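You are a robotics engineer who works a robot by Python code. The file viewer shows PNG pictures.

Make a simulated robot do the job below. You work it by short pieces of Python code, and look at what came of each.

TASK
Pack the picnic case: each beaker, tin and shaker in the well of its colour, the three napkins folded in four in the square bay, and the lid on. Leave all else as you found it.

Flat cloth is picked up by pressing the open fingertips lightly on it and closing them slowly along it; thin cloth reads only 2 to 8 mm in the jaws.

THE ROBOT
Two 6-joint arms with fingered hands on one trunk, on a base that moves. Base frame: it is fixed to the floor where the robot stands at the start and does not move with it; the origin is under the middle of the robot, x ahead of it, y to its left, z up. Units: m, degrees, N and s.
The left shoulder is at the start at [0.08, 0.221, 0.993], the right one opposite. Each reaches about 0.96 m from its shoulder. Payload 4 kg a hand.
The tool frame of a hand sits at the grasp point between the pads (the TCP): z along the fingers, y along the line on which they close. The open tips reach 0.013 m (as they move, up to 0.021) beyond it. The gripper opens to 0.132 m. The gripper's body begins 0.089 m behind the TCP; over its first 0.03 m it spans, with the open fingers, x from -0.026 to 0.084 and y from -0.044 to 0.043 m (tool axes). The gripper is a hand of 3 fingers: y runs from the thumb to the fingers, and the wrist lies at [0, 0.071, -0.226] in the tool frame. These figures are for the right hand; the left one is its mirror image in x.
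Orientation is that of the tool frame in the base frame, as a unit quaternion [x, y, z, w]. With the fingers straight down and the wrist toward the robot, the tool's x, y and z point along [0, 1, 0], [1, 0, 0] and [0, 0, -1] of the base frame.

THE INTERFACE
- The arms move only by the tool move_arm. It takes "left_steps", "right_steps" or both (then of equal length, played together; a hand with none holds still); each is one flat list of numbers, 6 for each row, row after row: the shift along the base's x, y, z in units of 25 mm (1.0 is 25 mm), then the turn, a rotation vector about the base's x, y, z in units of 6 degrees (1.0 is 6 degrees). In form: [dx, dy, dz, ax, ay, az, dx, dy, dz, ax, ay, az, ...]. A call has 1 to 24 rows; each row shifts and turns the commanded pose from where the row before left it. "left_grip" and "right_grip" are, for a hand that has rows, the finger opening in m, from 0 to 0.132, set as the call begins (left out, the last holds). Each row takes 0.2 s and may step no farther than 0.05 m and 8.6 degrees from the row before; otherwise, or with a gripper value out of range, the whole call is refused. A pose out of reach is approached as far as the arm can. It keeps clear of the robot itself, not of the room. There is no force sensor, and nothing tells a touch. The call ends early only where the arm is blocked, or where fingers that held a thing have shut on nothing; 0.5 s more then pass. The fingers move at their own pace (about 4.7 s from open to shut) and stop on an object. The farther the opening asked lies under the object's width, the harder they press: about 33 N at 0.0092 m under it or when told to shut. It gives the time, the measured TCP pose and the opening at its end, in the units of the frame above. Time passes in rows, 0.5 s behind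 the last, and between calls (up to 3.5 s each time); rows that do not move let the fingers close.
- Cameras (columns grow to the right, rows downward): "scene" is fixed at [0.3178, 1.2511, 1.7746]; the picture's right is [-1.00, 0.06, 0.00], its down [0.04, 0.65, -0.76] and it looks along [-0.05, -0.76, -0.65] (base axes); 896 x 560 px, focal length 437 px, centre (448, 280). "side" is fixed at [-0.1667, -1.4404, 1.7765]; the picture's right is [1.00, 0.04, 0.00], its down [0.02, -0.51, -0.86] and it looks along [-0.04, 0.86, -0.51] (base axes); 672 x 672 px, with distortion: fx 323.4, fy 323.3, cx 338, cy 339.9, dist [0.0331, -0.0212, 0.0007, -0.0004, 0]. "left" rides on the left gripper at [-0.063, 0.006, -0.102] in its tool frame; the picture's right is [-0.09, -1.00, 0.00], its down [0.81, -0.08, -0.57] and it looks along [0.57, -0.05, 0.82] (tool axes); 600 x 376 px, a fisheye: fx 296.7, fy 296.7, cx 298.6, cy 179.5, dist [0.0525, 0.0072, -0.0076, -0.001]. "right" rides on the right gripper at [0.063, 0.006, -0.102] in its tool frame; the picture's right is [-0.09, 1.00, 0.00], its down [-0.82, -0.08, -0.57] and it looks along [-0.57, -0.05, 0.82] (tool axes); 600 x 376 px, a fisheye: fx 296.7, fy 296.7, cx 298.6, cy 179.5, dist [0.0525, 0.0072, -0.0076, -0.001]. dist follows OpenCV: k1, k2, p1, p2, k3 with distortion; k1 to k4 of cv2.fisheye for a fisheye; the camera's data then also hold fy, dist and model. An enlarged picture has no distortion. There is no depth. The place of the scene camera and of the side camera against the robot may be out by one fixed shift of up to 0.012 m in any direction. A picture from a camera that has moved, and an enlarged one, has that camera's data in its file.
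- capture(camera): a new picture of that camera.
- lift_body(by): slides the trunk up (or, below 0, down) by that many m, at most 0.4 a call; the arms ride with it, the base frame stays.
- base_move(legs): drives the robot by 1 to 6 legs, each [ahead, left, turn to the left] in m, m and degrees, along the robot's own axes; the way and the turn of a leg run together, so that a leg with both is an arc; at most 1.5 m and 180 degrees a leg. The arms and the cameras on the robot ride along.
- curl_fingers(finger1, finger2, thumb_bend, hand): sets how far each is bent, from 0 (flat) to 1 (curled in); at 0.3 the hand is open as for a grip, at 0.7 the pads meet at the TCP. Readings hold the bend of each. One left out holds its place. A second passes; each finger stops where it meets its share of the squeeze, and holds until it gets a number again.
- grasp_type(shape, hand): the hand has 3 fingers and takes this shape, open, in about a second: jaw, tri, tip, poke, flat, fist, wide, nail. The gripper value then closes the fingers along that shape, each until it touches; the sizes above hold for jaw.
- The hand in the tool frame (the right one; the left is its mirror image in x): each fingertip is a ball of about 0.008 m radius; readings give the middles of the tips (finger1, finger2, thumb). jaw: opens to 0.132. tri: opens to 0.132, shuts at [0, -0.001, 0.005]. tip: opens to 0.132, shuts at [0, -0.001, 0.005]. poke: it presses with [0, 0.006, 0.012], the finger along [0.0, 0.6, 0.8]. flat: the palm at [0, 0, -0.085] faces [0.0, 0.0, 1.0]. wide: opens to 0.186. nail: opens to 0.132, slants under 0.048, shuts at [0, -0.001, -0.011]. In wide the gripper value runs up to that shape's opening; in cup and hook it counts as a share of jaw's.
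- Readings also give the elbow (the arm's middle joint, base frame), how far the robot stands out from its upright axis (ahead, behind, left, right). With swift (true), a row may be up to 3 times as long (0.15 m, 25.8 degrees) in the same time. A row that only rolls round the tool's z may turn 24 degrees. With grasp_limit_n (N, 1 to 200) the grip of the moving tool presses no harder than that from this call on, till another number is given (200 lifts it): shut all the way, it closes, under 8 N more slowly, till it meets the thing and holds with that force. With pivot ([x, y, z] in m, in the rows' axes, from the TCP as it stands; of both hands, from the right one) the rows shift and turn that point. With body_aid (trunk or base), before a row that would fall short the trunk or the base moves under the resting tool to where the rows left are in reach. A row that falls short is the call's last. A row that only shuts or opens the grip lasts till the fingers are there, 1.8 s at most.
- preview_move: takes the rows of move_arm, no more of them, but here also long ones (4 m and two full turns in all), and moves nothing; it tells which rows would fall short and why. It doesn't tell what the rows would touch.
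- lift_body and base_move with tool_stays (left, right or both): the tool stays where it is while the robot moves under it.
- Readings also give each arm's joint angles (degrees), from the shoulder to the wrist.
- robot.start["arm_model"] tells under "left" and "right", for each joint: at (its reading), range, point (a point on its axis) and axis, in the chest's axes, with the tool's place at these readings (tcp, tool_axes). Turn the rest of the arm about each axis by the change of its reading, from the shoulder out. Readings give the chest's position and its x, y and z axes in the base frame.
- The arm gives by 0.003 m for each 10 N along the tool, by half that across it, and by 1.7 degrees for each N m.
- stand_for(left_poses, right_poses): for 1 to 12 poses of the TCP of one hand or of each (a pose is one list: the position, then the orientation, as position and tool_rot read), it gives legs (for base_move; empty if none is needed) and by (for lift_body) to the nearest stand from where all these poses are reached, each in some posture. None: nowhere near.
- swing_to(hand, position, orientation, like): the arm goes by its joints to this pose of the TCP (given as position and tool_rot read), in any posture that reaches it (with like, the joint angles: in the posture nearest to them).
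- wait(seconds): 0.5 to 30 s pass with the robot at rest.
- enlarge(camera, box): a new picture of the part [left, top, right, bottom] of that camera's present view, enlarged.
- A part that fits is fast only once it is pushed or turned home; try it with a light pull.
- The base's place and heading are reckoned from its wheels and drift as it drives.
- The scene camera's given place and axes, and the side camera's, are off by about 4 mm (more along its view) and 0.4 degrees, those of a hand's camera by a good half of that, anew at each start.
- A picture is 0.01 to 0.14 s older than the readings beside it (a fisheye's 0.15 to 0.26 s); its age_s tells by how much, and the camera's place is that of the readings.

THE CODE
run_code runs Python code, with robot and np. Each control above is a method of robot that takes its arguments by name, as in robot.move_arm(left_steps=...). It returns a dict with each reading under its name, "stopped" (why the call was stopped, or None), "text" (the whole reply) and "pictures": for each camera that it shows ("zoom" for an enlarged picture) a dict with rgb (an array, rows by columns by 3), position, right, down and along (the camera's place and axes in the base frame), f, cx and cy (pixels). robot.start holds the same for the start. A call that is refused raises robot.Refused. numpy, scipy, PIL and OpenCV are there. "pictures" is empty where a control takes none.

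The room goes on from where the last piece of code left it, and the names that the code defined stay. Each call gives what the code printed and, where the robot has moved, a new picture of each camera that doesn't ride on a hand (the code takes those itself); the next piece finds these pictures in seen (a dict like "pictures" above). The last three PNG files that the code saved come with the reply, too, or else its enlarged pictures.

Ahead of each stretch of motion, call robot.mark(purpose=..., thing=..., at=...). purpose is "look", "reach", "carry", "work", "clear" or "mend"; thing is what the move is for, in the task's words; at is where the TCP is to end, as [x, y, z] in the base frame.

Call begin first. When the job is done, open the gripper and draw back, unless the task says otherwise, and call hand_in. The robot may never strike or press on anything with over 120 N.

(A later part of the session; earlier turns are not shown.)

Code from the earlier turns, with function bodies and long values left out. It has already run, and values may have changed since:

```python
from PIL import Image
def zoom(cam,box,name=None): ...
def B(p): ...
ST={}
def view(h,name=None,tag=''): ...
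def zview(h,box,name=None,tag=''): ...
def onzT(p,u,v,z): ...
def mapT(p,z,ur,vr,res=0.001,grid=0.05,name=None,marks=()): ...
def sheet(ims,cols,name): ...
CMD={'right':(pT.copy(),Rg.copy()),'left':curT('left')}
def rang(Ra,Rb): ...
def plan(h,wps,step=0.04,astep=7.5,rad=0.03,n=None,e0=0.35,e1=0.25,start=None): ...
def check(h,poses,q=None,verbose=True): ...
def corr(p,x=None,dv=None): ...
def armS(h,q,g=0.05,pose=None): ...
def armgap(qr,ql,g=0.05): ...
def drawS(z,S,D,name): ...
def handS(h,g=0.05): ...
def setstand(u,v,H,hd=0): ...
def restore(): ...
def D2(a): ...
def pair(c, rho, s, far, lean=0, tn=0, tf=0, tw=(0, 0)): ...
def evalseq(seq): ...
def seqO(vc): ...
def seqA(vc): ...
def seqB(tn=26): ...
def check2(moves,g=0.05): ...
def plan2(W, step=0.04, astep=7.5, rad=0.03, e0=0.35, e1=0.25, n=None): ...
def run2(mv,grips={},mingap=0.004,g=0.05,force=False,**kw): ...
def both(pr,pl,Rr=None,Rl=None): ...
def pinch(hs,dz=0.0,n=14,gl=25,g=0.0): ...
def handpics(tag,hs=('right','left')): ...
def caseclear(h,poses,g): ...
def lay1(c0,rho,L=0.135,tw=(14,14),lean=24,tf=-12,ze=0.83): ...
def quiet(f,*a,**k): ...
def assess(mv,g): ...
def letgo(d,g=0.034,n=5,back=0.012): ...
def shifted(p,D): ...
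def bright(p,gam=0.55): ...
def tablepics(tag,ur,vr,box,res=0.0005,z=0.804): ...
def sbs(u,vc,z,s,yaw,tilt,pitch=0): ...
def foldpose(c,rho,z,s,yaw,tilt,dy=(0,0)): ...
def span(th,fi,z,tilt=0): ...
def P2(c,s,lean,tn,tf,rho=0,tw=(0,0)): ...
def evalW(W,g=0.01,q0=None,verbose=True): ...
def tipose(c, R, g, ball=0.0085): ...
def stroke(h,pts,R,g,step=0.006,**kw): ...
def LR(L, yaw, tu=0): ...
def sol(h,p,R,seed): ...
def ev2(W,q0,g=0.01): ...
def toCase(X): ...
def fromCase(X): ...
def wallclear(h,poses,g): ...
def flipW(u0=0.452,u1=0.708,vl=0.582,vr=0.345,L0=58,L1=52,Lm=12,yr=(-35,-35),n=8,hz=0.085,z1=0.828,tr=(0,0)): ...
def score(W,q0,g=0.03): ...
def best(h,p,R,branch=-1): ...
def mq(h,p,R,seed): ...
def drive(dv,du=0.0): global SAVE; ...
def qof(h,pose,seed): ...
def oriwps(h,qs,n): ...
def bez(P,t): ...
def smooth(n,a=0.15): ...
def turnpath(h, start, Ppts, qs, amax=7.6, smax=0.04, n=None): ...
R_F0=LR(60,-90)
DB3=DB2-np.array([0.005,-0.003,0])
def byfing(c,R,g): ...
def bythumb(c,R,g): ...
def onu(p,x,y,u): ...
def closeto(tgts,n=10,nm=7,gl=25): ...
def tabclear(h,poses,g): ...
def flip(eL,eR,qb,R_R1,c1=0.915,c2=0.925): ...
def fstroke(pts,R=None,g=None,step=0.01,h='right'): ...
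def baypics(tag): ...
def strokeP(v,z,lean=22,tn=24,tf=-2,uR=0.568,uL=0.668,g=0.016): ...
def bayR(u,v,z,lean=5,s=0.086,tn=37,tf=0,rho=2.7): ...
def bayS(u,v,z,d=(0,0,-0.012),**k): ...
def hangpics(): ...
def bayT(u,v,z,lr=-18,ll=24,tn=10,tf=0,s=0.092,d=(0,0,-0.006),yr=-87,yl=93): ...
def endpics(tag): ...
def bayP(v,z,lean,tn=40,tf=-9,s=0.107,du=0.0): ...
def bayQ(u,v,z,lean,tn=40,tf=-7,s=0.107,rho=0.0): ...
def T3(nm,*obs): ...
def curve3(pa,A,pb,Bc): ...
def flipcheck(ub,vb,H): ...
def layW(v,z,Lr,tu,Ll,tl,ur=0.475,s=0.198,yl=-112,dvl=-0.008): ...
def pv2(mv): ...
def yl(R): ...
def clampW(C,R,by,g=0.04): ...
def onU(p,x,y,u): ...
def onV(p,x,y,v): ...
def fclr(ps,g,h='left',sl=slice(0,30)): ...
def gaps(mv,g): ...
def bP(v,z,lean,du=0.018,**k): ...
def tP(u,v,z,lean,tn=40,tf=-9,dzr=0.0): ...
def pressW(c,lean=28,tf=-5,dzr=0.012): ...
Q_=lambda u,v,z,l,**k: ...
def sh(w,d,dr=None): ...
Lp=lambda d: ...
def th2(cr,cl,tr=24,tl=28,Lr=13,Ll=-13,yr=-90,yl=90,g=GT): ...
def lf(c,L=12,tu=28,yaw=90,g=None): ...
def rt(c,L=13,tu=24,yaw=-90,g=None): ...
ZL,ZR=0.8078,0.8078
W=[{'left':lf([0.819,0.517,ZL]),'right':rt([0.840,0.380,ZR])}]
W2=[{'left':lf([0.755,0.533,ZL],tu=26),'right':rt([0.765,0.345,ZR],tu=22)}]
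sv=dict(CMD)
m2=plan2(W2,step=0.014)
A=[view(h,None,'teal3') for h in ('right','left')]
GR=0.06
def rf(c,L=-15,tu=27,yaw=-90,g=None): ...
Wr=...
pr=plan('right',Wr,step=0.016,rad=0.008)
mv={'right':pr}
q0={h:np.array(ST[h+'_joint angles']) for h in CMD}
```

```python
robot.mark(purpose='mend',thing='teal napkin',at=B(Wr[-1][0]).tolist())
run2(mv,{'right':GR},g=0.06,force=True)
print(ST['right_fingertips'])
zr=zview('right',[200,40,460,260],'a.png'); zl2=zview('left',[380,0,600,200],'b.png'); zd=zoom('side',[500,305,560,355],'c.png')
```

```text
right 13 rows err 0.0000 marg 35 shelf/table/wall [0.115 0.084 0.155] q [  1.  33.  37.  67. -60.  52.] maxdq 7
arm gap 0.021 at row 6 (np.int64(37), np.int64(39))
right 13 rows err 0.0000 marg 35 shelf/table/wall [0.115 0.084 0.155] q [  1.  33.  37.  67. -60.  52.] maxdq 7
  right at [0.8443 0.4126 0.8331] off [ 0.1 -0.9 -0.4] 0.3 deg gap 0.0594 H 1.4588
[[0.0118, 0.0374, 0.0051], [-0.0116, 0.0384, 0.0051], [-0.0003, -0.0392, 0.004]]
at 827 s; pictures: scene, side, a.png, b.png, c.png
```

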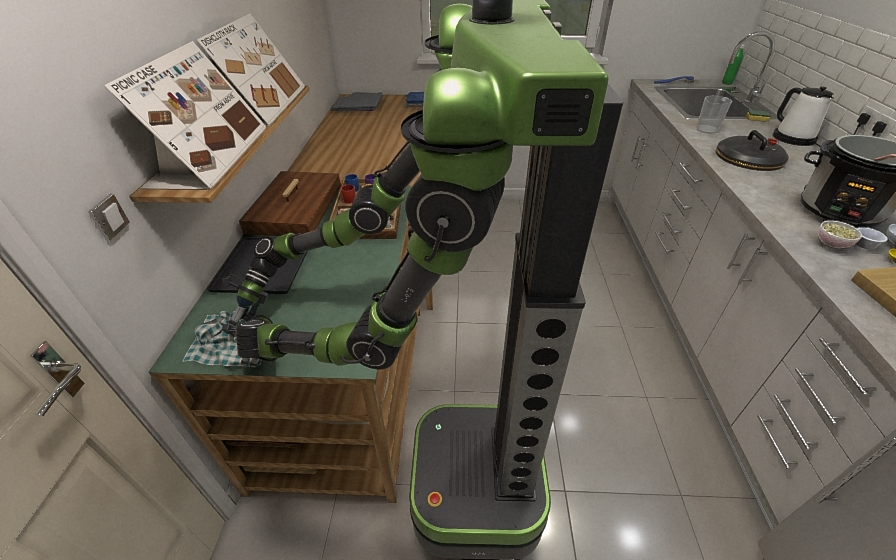

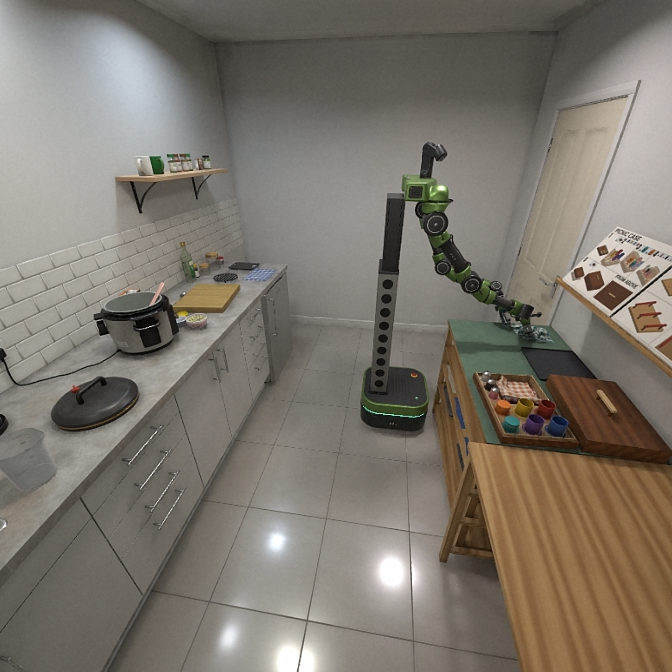

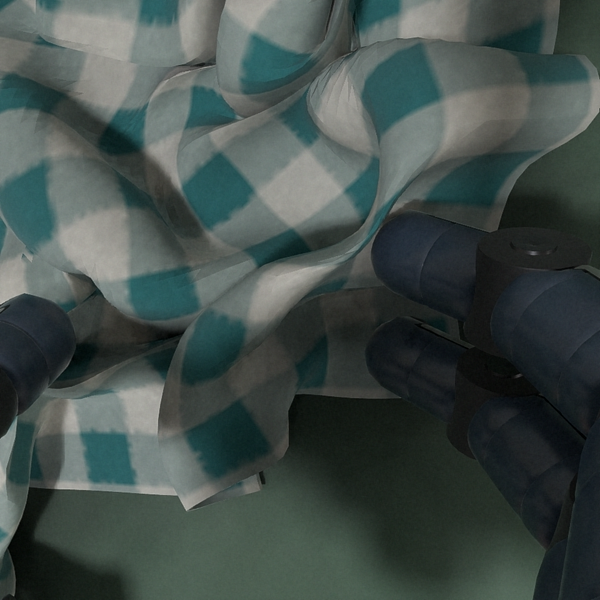

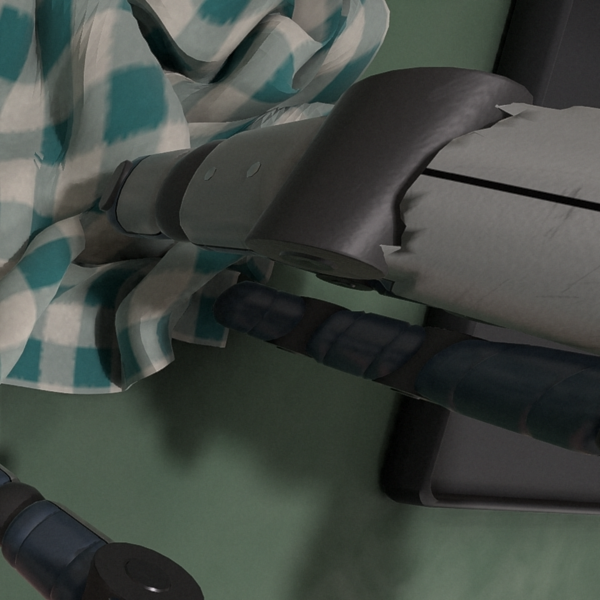

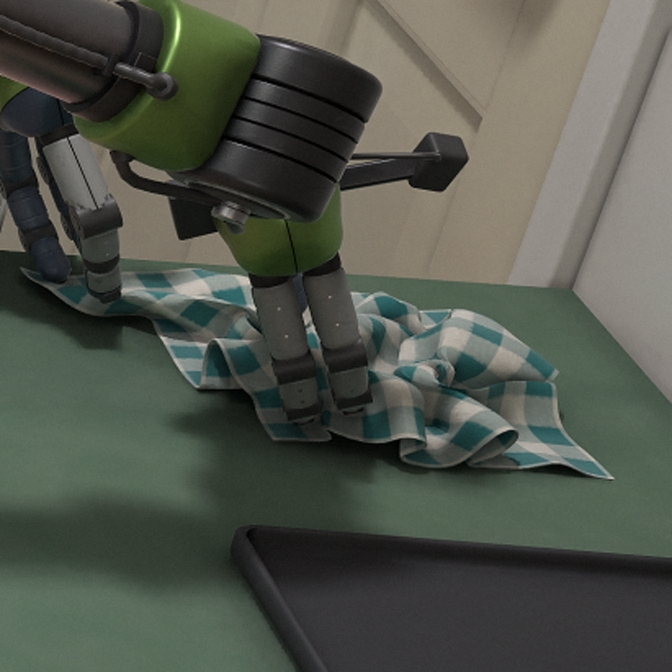

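```python
ZR=0.8085
p1=plan('right',[rf([0.839,0.381,ZR])],n=3); p1+=[p1[-1]]
p2=plan('right',[rf([0.765,0.335,ZR],L=-13,tu=25)],step=0.014,start=p1[-1])
mv={'right':p1+p2}; ok=pv2(mv)
robot.mark(purpose='work',thing='teal napkin',at=B(p2[-1][0]).tolist())
run2(mv,g=0.06,force=True)
print(ST['right_fingertips'])
A=[view(h,None,'teal4') for h in ('right','left')]; sheet([Image.fromarray(a['rgb']) for a in A],2,'a.png'); zd=zoom('side',[490,305,560,355],'c.png')
```

```text
PV: ['every row is in reach']
right 13 rows err 0.0001 marg 31 shelf/table/wall [0.116 0.084 0.152] q [  6.  18.  61.  60. -69.  61.] maxdq 5
arm gap 0.023 at row 9 (np.int64(39), np.int64(38))
right 13 rows err 0.0001 marg 31 shelf/table/wall [0.116 0.084 0.152] q [  6.  18.  61.  60. -69.  61.] maxdq 5
  right at [0.7739 0.37   0.8281] off [ 0.3 -0.2  1.1] 0.2 deg gap 0.0596 H 1.4588
[[0.0118, 0.0374, 0.0051], [-0.0116, 0.0384, 0.0051], [-0.0003, -0.0392, 0.004]]
at 830 s; pictures: scene, side, a.png, c.png
```

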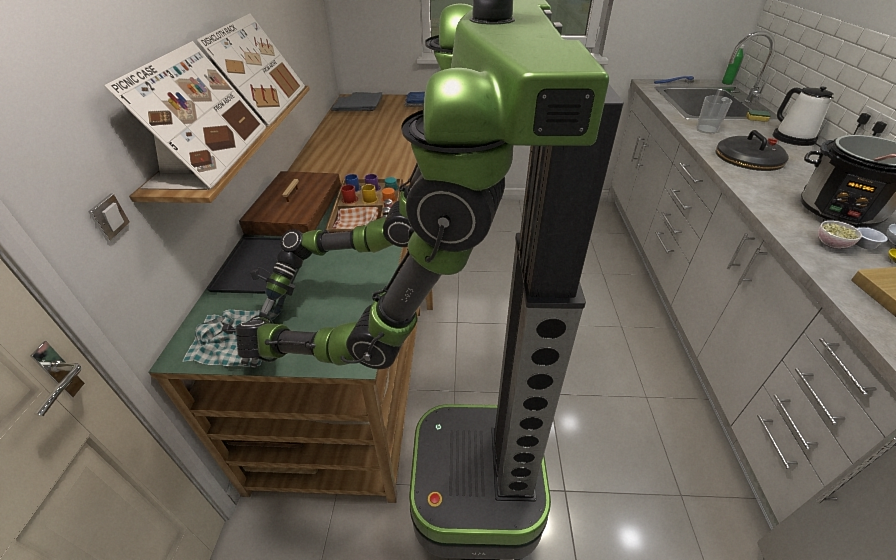

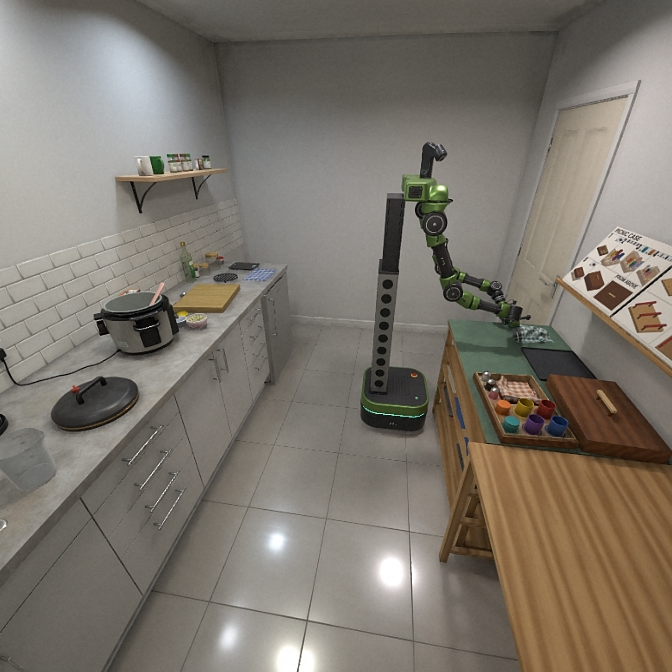

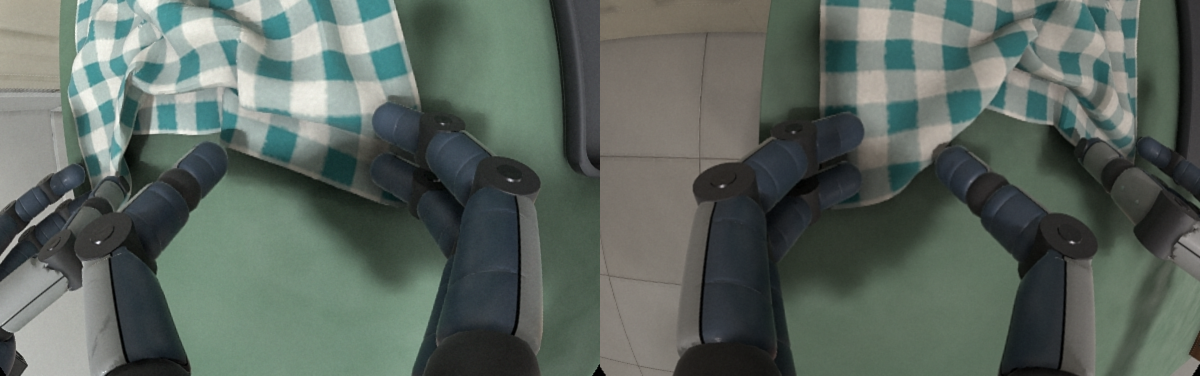

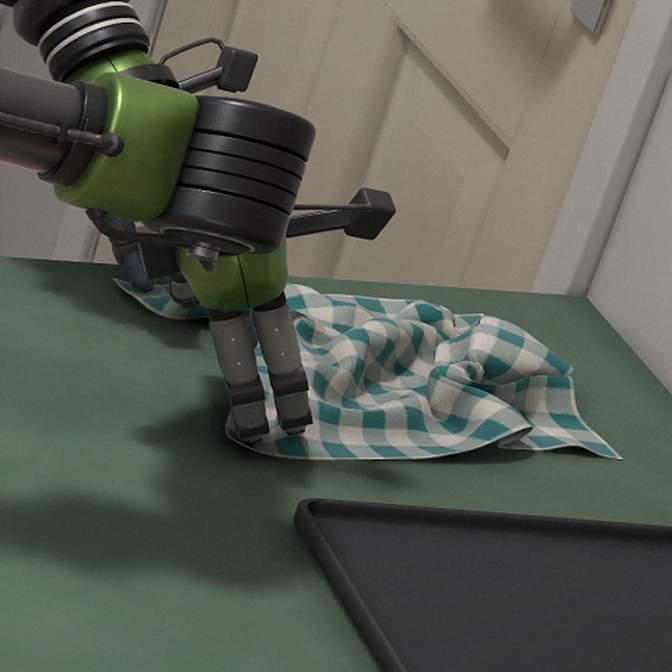

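```python
W=[{'right':rf([0.70,0.310,ZR],L=-12,tu=23),'left':lf([0.70,0.550,ZL],L=12,tu=24)},
   {'right':rf([0.60,0.306,ZR],L=-10,tu=20),'left':lf([0.60,0.556,ZL],L=11,tu=21)}]
mv=plan2(W,step=0.02); ok=pv2(mv)
robot.mark(purpose='work',thing='teal napkin',at=B([0.445,0.43,0.82]).tolist())
run2(mv,g=0.06,force=True)
A=[view(h,None,'teal5') for h in ('right','left')]; sheet([Image.fromarray(a['rgb']) for a in A],2,'a.png'); zt2=zoom('scene',[205,295,345,385],'b.png'); zd=zoom('side',[465,300,545,355],'c.png')
```

```text
PV: ['every row is in reach']
right 11 rows err 0.0001 marg 35 shelf/table/wall [0.165 0.086 0.229] q [ 11.  -6.  92.  53. -80.  68.] maxdq 4
left 11 rows err 0.0001 marg 55 shelf/table/wall [0.31  0.081 0.24 ] q [-16.  -4.  89.  51. -60.  82.] maxdq 4
arm gap 0.032 at row 0 (np.int64(39), np.int64(39))
right 11 rows err 0.0001 marg 35 shelf/table/wall [0.165 0.086 0.229] q [ 11.  -6.  92.  53. -80.  68.] maxdq 4
left 11 rows err 0.0001 marg 55 shelf/table/wall [0.31  0.081 0.24 ] q [-16.  -4.  89.  51. -60.  82.] maxdq 4
  right at [0.6099 0.3414 0.8255] off [ 0.5 -0.9  1.2] 0.3 deg gap 0.0594 H 1.4588
  left at [0.6096 0.5345 0.823 ] off [-0.  -0.2  1.3] 0.3 deg gap 0.0297 H 1.4588
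at 833 s; pictures: scene, side, a.png, b.png, c.png
```

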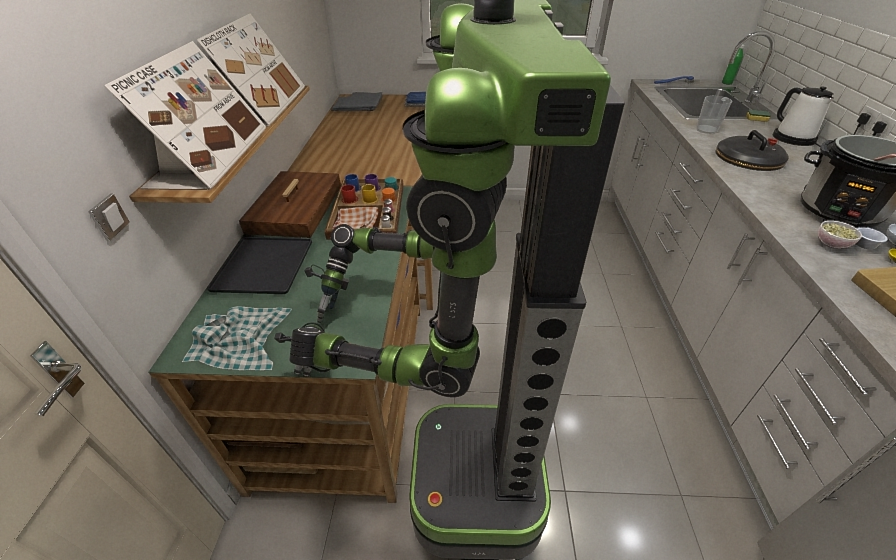

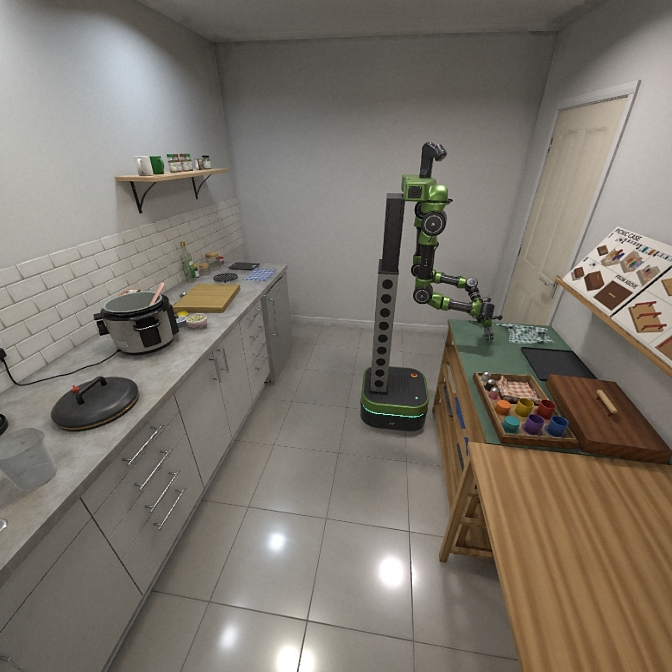

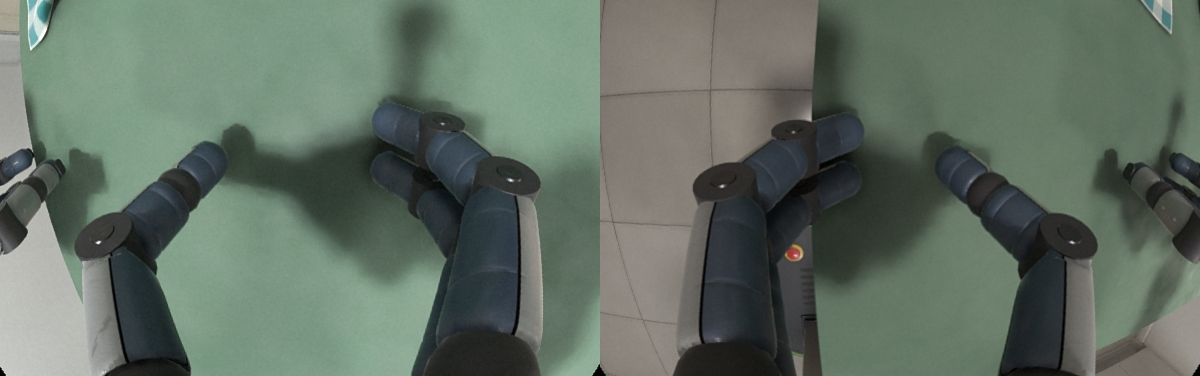

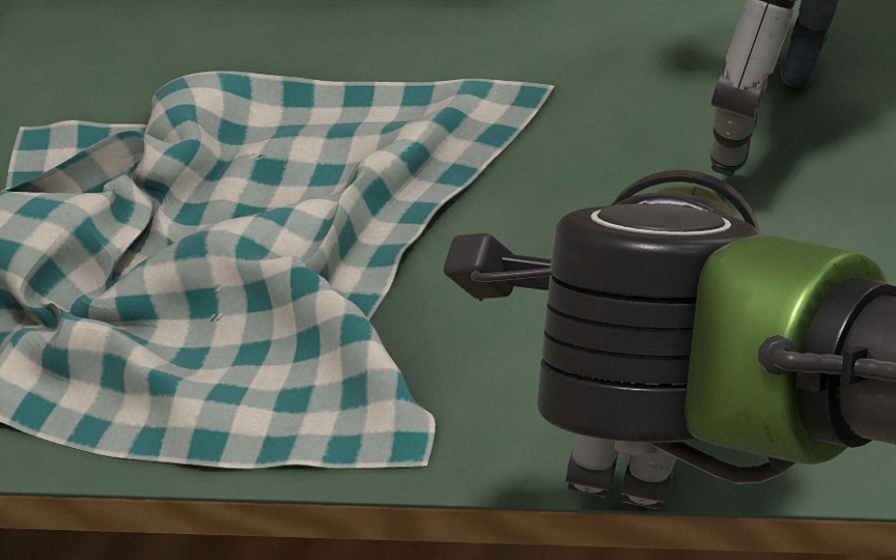

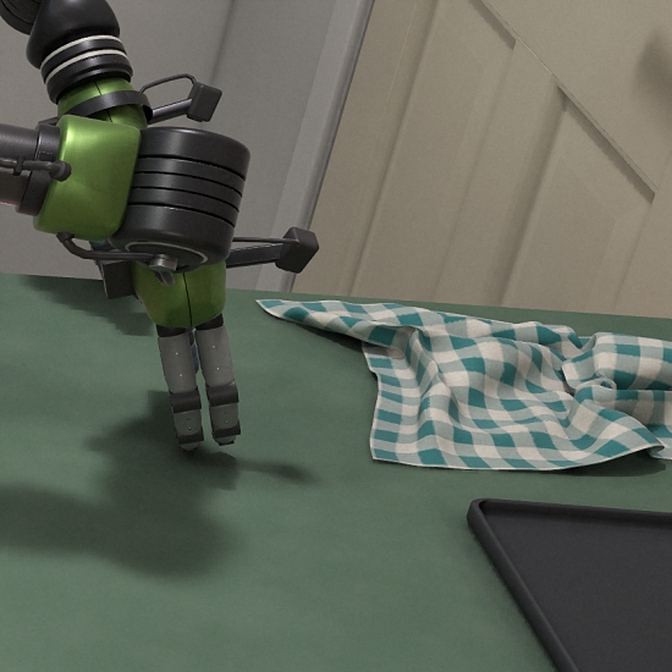

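```python
zt=zoom('scene',[175,295,300,378],'a.png')
mapT(shifted(zt,DB3),0.803,(0.68,1.02),(0.27,0.59),res=0.0004,grid=0.02,name='b.png');
print('L corner (right cam)',onzT(corr(A[0]),31,50,0.803).round(4),'R corner (left cam)',onzT(corr(A[1]),571,32,0.803).round(4))
for nm in ('qb','qa','eL','eR','R_R0'):
    print(nm,globals().get(nm))
print({h:ST[h+'_joint angles'] for h in CMD})
```

```text
L corner (right cam) [0.7056 0.5442 0.803 ] R corner (left cam) [0.7268 0.3121 0.803 ]
qb [  4.1667  12.7161   0.      54.2887  91.1844 -77.6119  51.6914]
qa [-13.  -13.7   0.   91.8  20.4 -74.8 -82.8]
eL [0.69  0.58  0.836]
eR [0.682 0.376 0.845]
R_R0 None
{'right': [11.1, -6.2, 0.0, 92.6, 53.2, -80.1, 67.8], 'left': [-16.1, -3.6, 0.0, 89.0, 51.5, -59.9, 81.6]}
at 833 s; pictures: a.png, b.png
```

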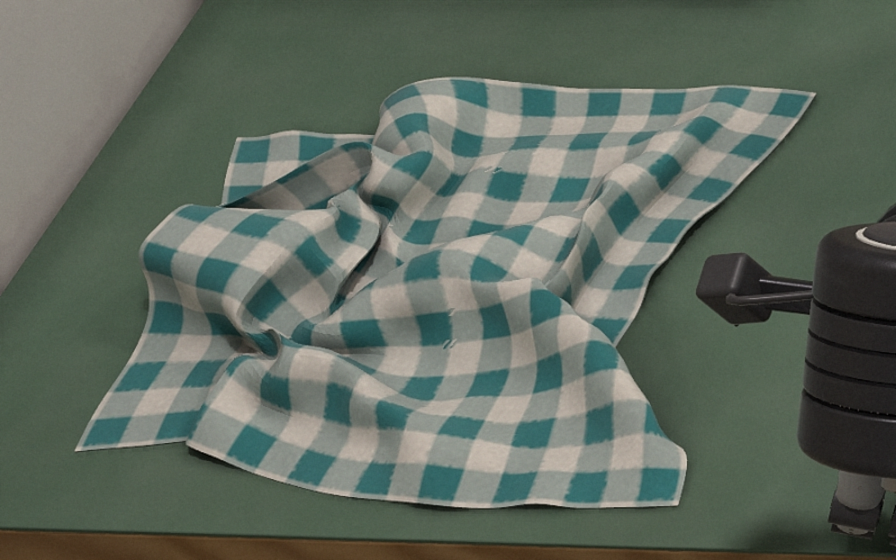

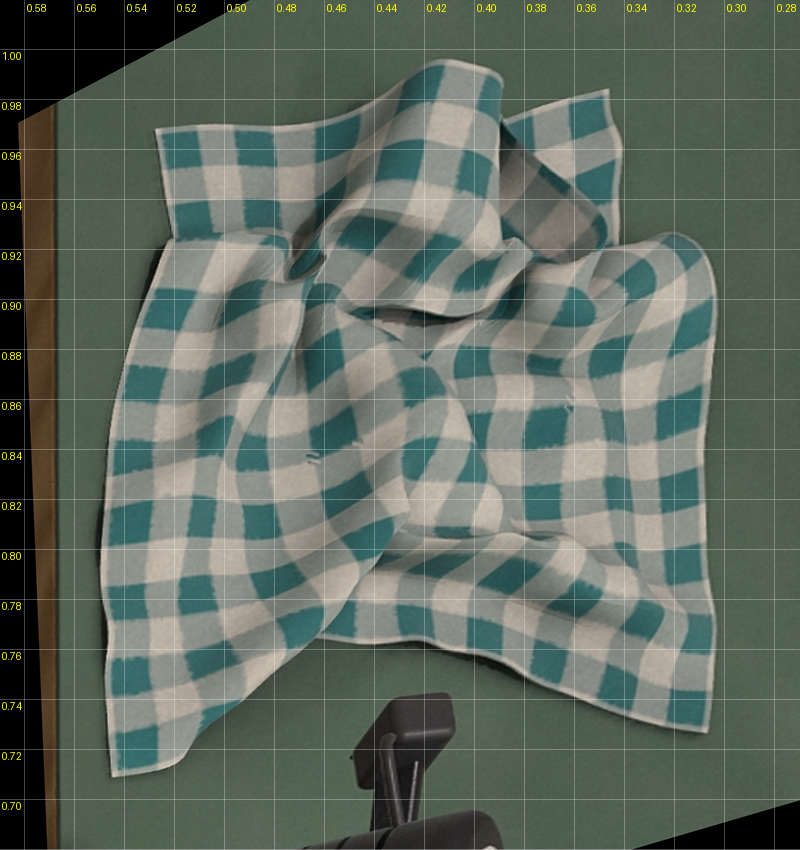

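```python
print(rang(R_F0,LR(60,-90,0)))
def tst(H):
    setstand(0.1157,0.5109,H,1.6); print('H',H)
    for tu in (0,10,20):
        print(' tu',tu,'slide',[best('left',*byfing([0.728,v,0.8085],LR(35,-90,tu),0.1)) for v in (0.515,0.56)],'clamp',best('left',*bythumb([0.724,0.5835,0.7965],LR(60,-90,tu),0.05)),best('left',*bythumb([0.724,0.5835,0.77],LR(60,-90,tu),0.05)))
    for tu in (0,5,10): print(' right',tu,best('right',[0.745,0.345,0.815],LR(0,-90,tu)))
    restore()
for H in (1.459,1.42,1.38): tst(H)
```

```text
0.0
H 1.459
 tu 0 slide [(26, [-12, 36, 29, -5, -67, -78]), (31, [-7, 34, 33, -5, -68, -83])] clamp (33, [-2, 32, 36, 21, -70, -97]) None
 tu 10 slide [(46, [-13, 25, 48, -7, -67, -70]), (47, [-8, 23, 51, -7, -67, -76])] clamp (47, [-2, 22, 52, 21, -68, -88]) (40, [-2, 25, 43, 22, -62, -91])
 tu 20 slide [(52, [-14, 18, 58, -11, -63, -61]), (52, [-9, 16, 60, -9, -62, -67])] clamp (52, [-4, 15, 62, 19, -62, -79]) (52, [-4, 17, 55, 20, -57, -81])
 right 0 (33, [4, 30, 47, 41, -81, 80])
 right 5 (35, [4, 25, 54, 41, -80, 79])
 right 10 (37, [4, 22, 60, 42, -77, 76])
H 1.42
 tu 0 slide [(36, [-12, 31, 46, -5, -78, -79]), (36, [-7, 29, 49, -5, -79, -84])] clamp (35, [-2, 28, 51, 20, -79, -94]) (39, [-2, 30, 42, 21, -73, -96])
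 tu 10 slide [(39, [-13, 22, 60, -7, -75, -71]), (39, [-8, 21, 62, -6, -76, -77])] clamp (39, [-2, 20, 63, 20, -75, -85]) (44, [-2, 21, 56, 21, -70, -87])
 tu 20 slide [(44, [-14, 16, 68, -10, -70, -63]), (45, [-9, 14, 70, -9, -70, -68])] clamp (45, [-4, 13, 72, 18, -69, -77]) (50, [-4, 14, 66, 19, -65, -78])
 right 0 (27, [4, 28, 58, 40, -88, 86])
 right 5 (29, [4, 24, 64, 40, -86, 84])
 right 10 (32, [4, 20, 69, 41, -83, 81])
H 1.38
 tu 0 slide [(28, [-12, 28, 57, -5, -87, -80]), (28, [-7, 27, 59, -5, -87, -84])] clamp (28, [-2, 26, 61, 20, -87, -91]) (33, [-2, 27, 54, 20, -82, -93])
 tu 10 slide [(32, [-13, 21, 69, -7, -83, -72]), (32, [-8, 19, 70, -6, -83, -77])] clamp (32, [-2, 18, 72, 19, -82, -83]) (37, [-2, 19, 66, 20, -78, -84])
 tu 20 slide [(37, [-14, 14, 76, -10, -77, -64]), (38, [-9, 13, 78, -9, -77, -69])] clamp (39, [-4, 12, 80, 18, -76, -74]) (43, [-4, 12, 75, 18, -72, -76])
 right 0 (21, [4, 27, 66, 40, -93, 90])
 right 5 (24, [4, 23, 71, 40, -91, 88])
 right 10 (26, [4, 20, 76, 40, -88, 86])
at 833 s; pictures: none, as the robot has not moved
```

```python
R_SL=LR(35,-90,8); G_SL=0.1
tl=byfing([0.735,0.516,0.845],R_SL,G_SL)
q1=qof('left',tl,[-13,22,0,55,-7,-70,-70]); print(q1.round(),tl[0].round(3))
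qa_=np.array(ST['left_joint angles']); s0=CMD['left'][0]
pl_=turnpath('left',CMD['left'],[s0+[0.0,0.0,0.12],[0.66,0.58,0.93],tl[0]+[0,0,0.05],tl[0]],[qa_,q1])
R_PR=LR(-2,-100,0)
pr_=plan('right',[(CMD['right'][0]+[0.005,0,0.04],LR(-8,-92,18)),(np.array([0.748,0.349,0.865]),R_PR)],step=0.02)
mv={'left':pl_,'right':pr_}
print(len(pl_),len(pr_)); print(gaps(mv,0.1)); print(tabclear('left',pl_,0.1)); print([round(float((p+handS('left',0.1)[:,:3]@R.T)[:,2].min()),3) for p,R in pl_]); check('left',pl_); check('right',pr_)
pv2({'left':pl_[:24],'right':(pr_+[pr_[-1]]*24)[:len(pl_[:24])]})
```

```text
[-12.  25.   0.  55.  -7. -75. -73.] [0.734 0.567 0.816]
28 11
[0.056, 0.056, 0.061, 0.07, 0.082, 0.098, 0.115, 0.132, 0.146, 0.155, 0.161, 0.16, 0.154, 0.148, 0.141, 0.134, 0.127, 0.121, 0.115, 0.109, 0.104, 0.099, 0.095, 0.093, 0.093, 0.093, 0.092, 0.092]
[0.011, 0.02, 0.034, 0.049, 0.056, 0.06, 0.063, 0.065, 0.065, 0.063, 0.061, 0.057, 0.053, 0.048, 0.042, 0.036, 0.03, 0.023, 0.018, 0.015, 0.015, 0.016, 0.02, 0.023, 0.026, 0.028, 0.029, 0.03]
[0.81, 0.822, 0.838, 0.855, 0.866, 0.871, 0.874, 0.875, 0.875, 0.874, 0.871, 0.867, 0.863, 0.858, 0.853, 0.847, 0.84, 0.834, 0.827, 0.82, 0.814, 0.807, 0.801, 0.794, 0.788, 0.783, 0.78, 0.778]
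left 28 rows err 0.0000 marg 34 shelf/table/wall [0.308 0.082 0.271] q [-12.  25.  55.  -7. -75. -73.] maxdq 8
right 11 rows err 0.0000 marg 30 shelf/table/wall [0.072 0.097 0.197] q [  4.  26.  63.  42. -84.  95.] maxdq 6
PV: ['every row is in reach']
at 833 s; pictures: scene, side
```

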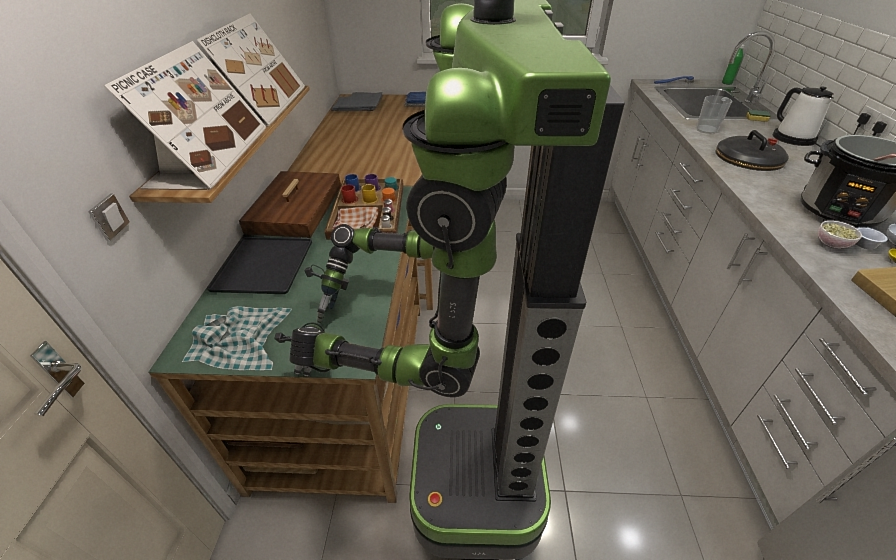

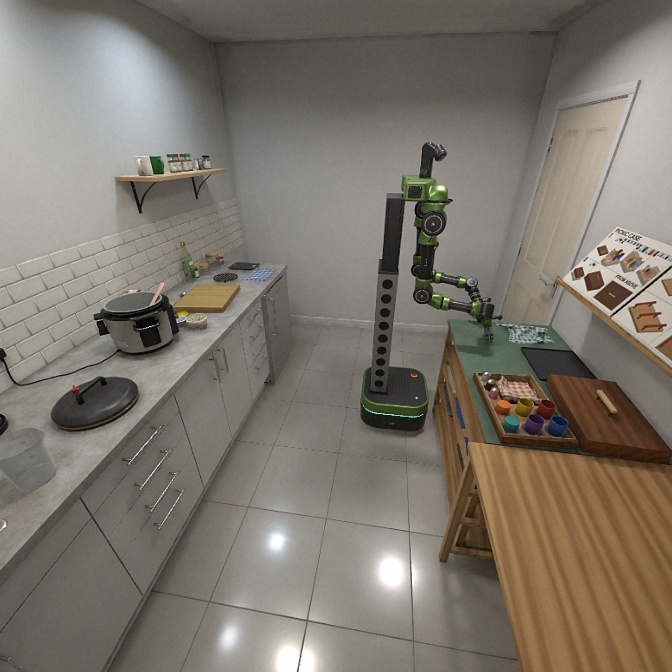

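```python
pr_=plan('right',[(CMD['right'][0]+[0.005,0,0.04],LR(-8,-92,18)),(np.array([0.748,0.349,0.865]),R_PR)],step=0.02,n=18)
mv={'left':pl_,'right':pr_}
robot.mark(purpose='reach',thing='teal napkin',at=B(tl[0]).tolist())
run2(mv,{'left':G_SL,'right':0.04},g=0.1,force=True)
A=[view(h,None,'teal6') for h in ('right','left')]; sheet([Image.fromarray(a['rgb']) for a in A],2,'a.png')
mapT(corr(A[0]),0.803,(0.68,0.82),(0.26,0.46),res=0.0003,grid=0.01,name='b.png');mapT(corr(A[1]),0.803,(0.66,0.84),(0.42,0.62),res=0.0003,grid=0.01,name='c.png');
print(ST['right_fingertips'],ST['left_fingertips'])
```

```text
right 28 rows err 0.0001 marg 30 shelf/table/wall [0.072 0.093 0.197] q [  4.  26.  63.  42. -84.  95.] maxdq 4
left 28 rows err 0.0000 marg 34 shelf/table/wall [0.308 0.082 0.271] q [-12.  25.  55.  -7. -75. -73.] maxdq 8
arm gap 0.056 at row 0 (np.int64(30), np.int64(30))
left 28 rows err 0.0000 marg 34 shelf/table/wall [0.308 0.082 0.271] q [-12.  25.  55.  -7. -75. -73.] maxdq 8
right 28 rows err 0.0001 marg 30 shelf/table/wall [0.072 0.093 0.197] q [  4.  26.  63.  42. -84.  95.] maxdq 4
  left at [0.6667 0.5612 0.9034] off [-0.1 -0.4  0.3] 0.2 deg gap 0.0994 H 1.4588
  right at [0.7272 0.3476 0.8648] off [-0.3 -0.4 -0.1] 0.2 deg gap 0.0405 H 1.4588
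  left at [0.7339 0.5667 0.8154] off [-0.4 -0.  -0.1] 0.3 deg gap 0.0994 H 1.4588
  right at [0.7481 0.3486 0.8645] off [ 0.1 -0.4 -0.5] 0.1 deg gap 0.0405 H 1.4588
[[0.0123, 0.0278, 0.0052], [-0.0126, 0.028, 0.0058], [0.0009, -0.0289, 0.0039]] [[-0.0121, 0.0579, 0.0051], [0.0126, 0.0578, 0.0051], [-0.0001, -0.0591, 0.0044]]
at 839 s; pictures: scene, side, a.png, b.png, c.png
```

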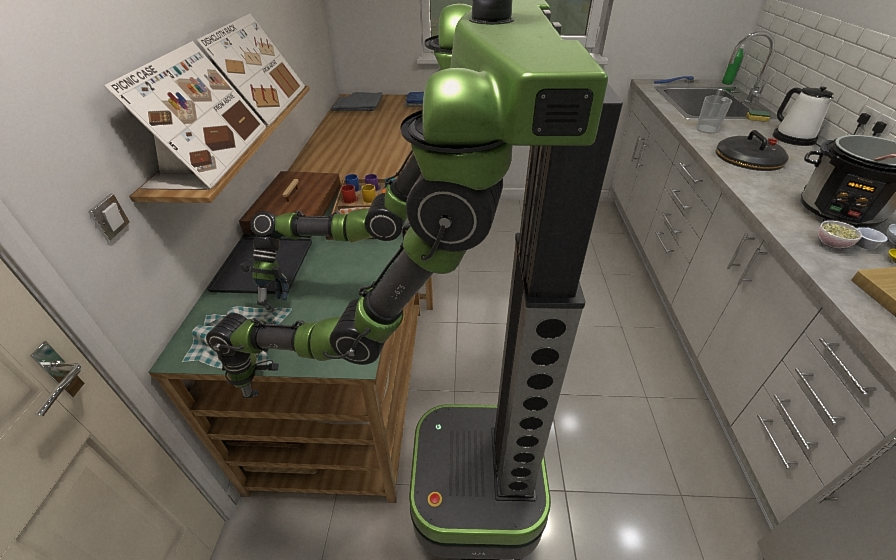

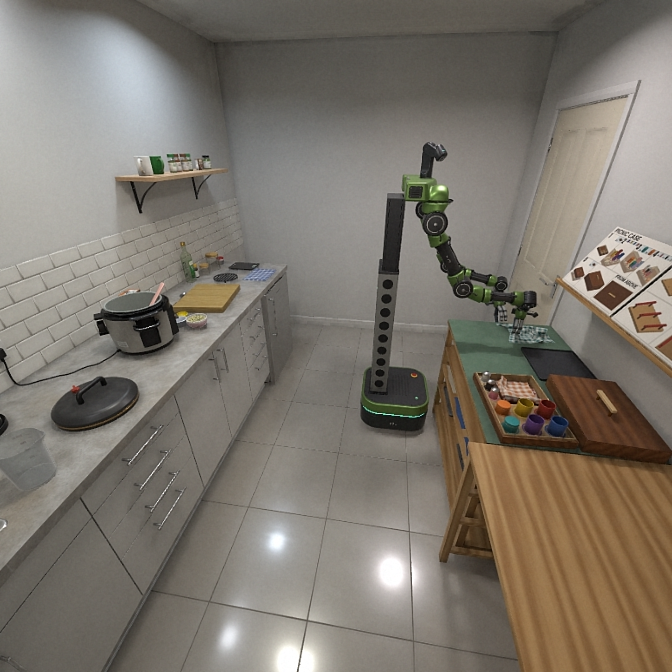

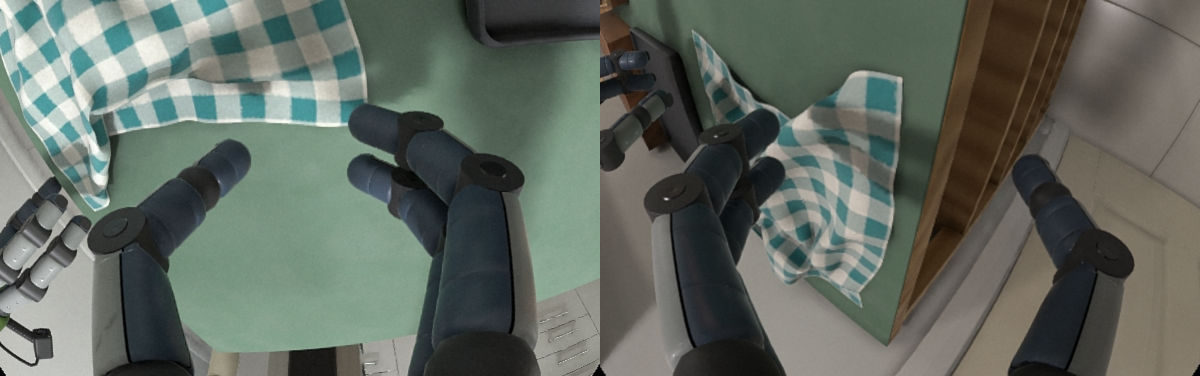

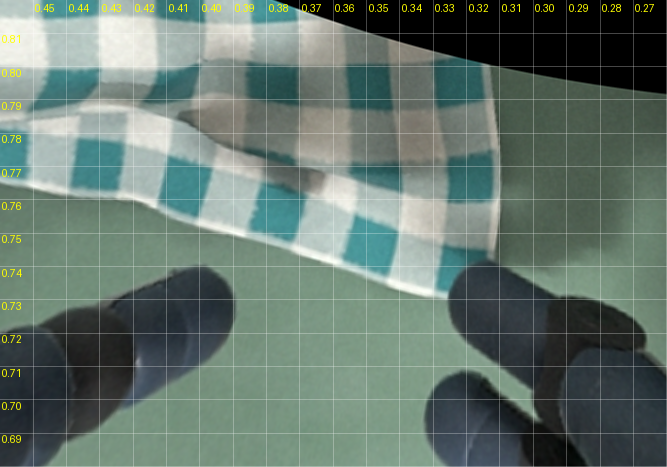

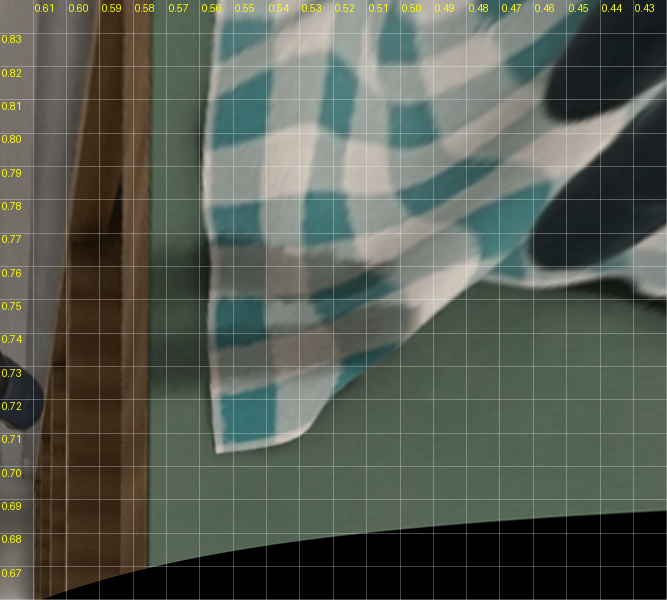

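```python
R_SL=LR(35,-90,3); R_PR=LR(0,-100,0)
a=byfing([0.741,0.519,0.8075],R_SL,G_SL); b=byfing([0.739,0.560,0.8075],R_SL,G_SL)
p1=plan('left',[byfing([0.741,0.519,0.818],R_SL,G_SL),a],step=0.012,rad=0.004); p2=plan('left',[b],step=0.008,start=a)
pl_=p1+[a]+p2
pr_=plan('right',[(np.array([0.755,0.350,0.83]),R_PR),(np.array([0.755,0.350,0.813]),R_PR)],step=0.008,rad=0.004,n=len(p1)+3)
mv={'left':pl_,'right':pr_}
print(len(pl_),tabclear('left',pl_,0.1)); 
ok=pv2({'left':pl_,'right':(pr_+[pr_[-1]]*24)[:len(pl_)]})
th=[(p+R@np.array([0,-0.059,0.004])).round(3).tolist() for p,R in (a,b)]; print(th)
if ok:
    robot.mark(purpose='work',thing='teal napkin',at=B(b[0]).tolist())
    run2(mv,g=0.1,force=True)
    A=[view(h,None,'teal7') for h in ('right','left')]; sheet([Image.fromarray(a_['rgb']) for a_ in A],2,'a.png')
    mapT(corr(A[1]),0.802,(0.66,0.84),(0.46,0.64),res=0.0003,grid=0.01,name='c.png');
    print(ST['right_fingertips'],ST['left_fingertips'])
```

```text
15 [0.028, 0.021, 0.011, 0.004, -0.001, -0.004, -0.004, -0.004, -0.004, -0.004, -0.004, -0.004, -0.004, -0.004, -0.004]
PV: ['every row is in reach']
[[0.741, 0.616, 0.741], [0.739, 0.657, 0.741]]
right 15 rows err 0.0001 marg 32 shelf/table/wall [0.073 0.085 0.19 ] q [  3.  29.  48.  41. -75.  89.] maxdq 2
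left 15 rows err 0.0001 marg 28 shelf/table/wall [0.308 0.055 0.245] q [ -7.  33.  35.  -6. -66. -81.] maxdq 7
arm gap 0.092 at row 6 (np.int64(32), np.int64(0))
left 15 rows err 0.0001 marg 28 shelf/table/wall [0.308 0.055 0.245] q [ -7.  33.  35.  -6. -66. -81.] maxdq 7
right 15 rows err 0.0001 marg 32 shelf/table/wall [0.073 0.085 0.19 ] q [  3.  29.  48.  41. -75.  89.] maxdq 2
  left at [0.7385 0.6106 0.7788] off [-0.2 -0.1  0.8] 0.4 deg gap 0.0992 H 1.4588
  right at [0.7553 0.3501 0.8154] off [0.3 0.1 2.4] 0.2 deg gap 0.0378 H 1.4588
[[0.0114, 0.0283, 0.0052], [-0.0126, 0.028, 0.0058], [0.0002, -0.029, 0.0047]] [[-0.0121, 0.0579, 0.0051], [0.0126, 0.0578, 0.0051], [-0.0001, -0.0591, 0.0044]]
at 843 s; pictures: scene, side, a.png, c.png
```

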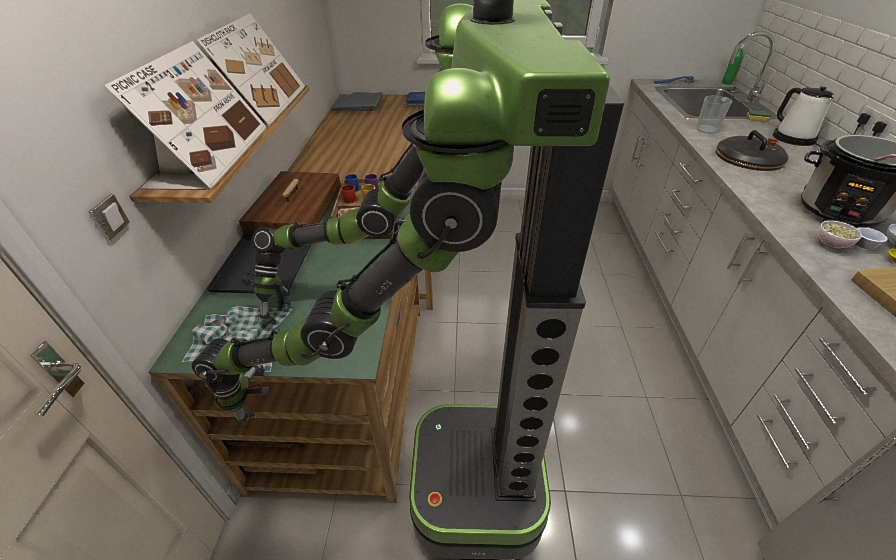

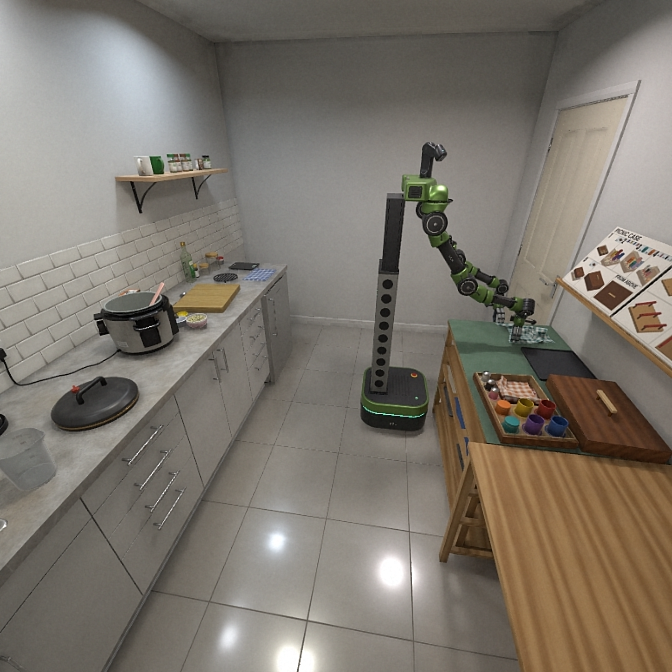

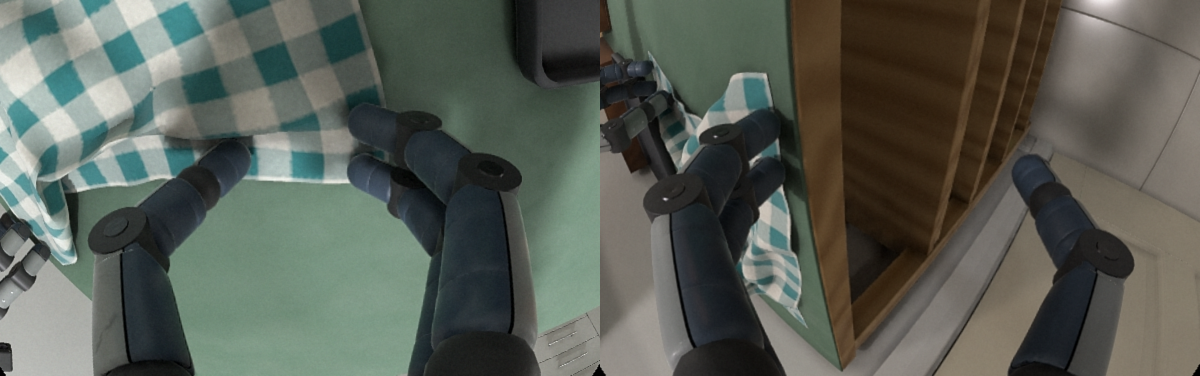

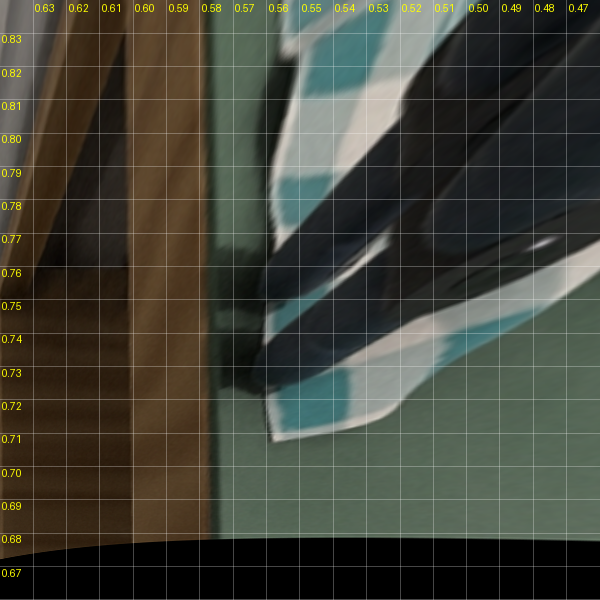

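```python
R_TL=LR(33,-92,3); G5=0.05
p0,R0=CMD['left']
Wl=[(p0+[0,0.002,0.03],R0),(p0+[0,-0.01,0.088],R0),bythumb([0.735,0.535,0.842],R_TL,G5),bythumb([0.735,0.525,0.822],R_TL,G5)]
pl_=plan('left',Wl,step=0.018,rad=0.02)
gs=np.interp(np.arange(len(pl_)),[0,10],[0.1,0.05])
print(len(pl_),[tabclear('left',[x],g)[0] for x,g in zip(pl_,gs)],tabclear('left',pl_,0.1))
pr0=CMD['right'][0]; d=np.array([0.174,0.985,0])*0.014+[0,0,-0.0004]
pr_=[(pr0+d*min(1,(i+1)/7),R_PR) for i in range(len(pl_))]
mv={'left':pl_,'right':pr_}; print(gaps(mv,0.06)); ok=pv2(mv)
```

```text
13 [0.005, 0.018, 0.034, 0.05, 0.061, 0.053, 0.039, 0.03, 0.029, 0.029, 0.024, 0.016, 0.011] [0.005, 0.019, 0.037, 0.054, 0.067, 0.058, 0.043, 0.029, 0.019, 0.017, 0.01, 0.002, -0.003]
[0.153, 0.149, 0.144, 0.138, 0.131, 0.117, 0.098, 0.081, 0.063, 0.047, 0.034, 0.029, 0.027]
PV: ['every row is in reach']
at 843 s; pictures: scene, side
```

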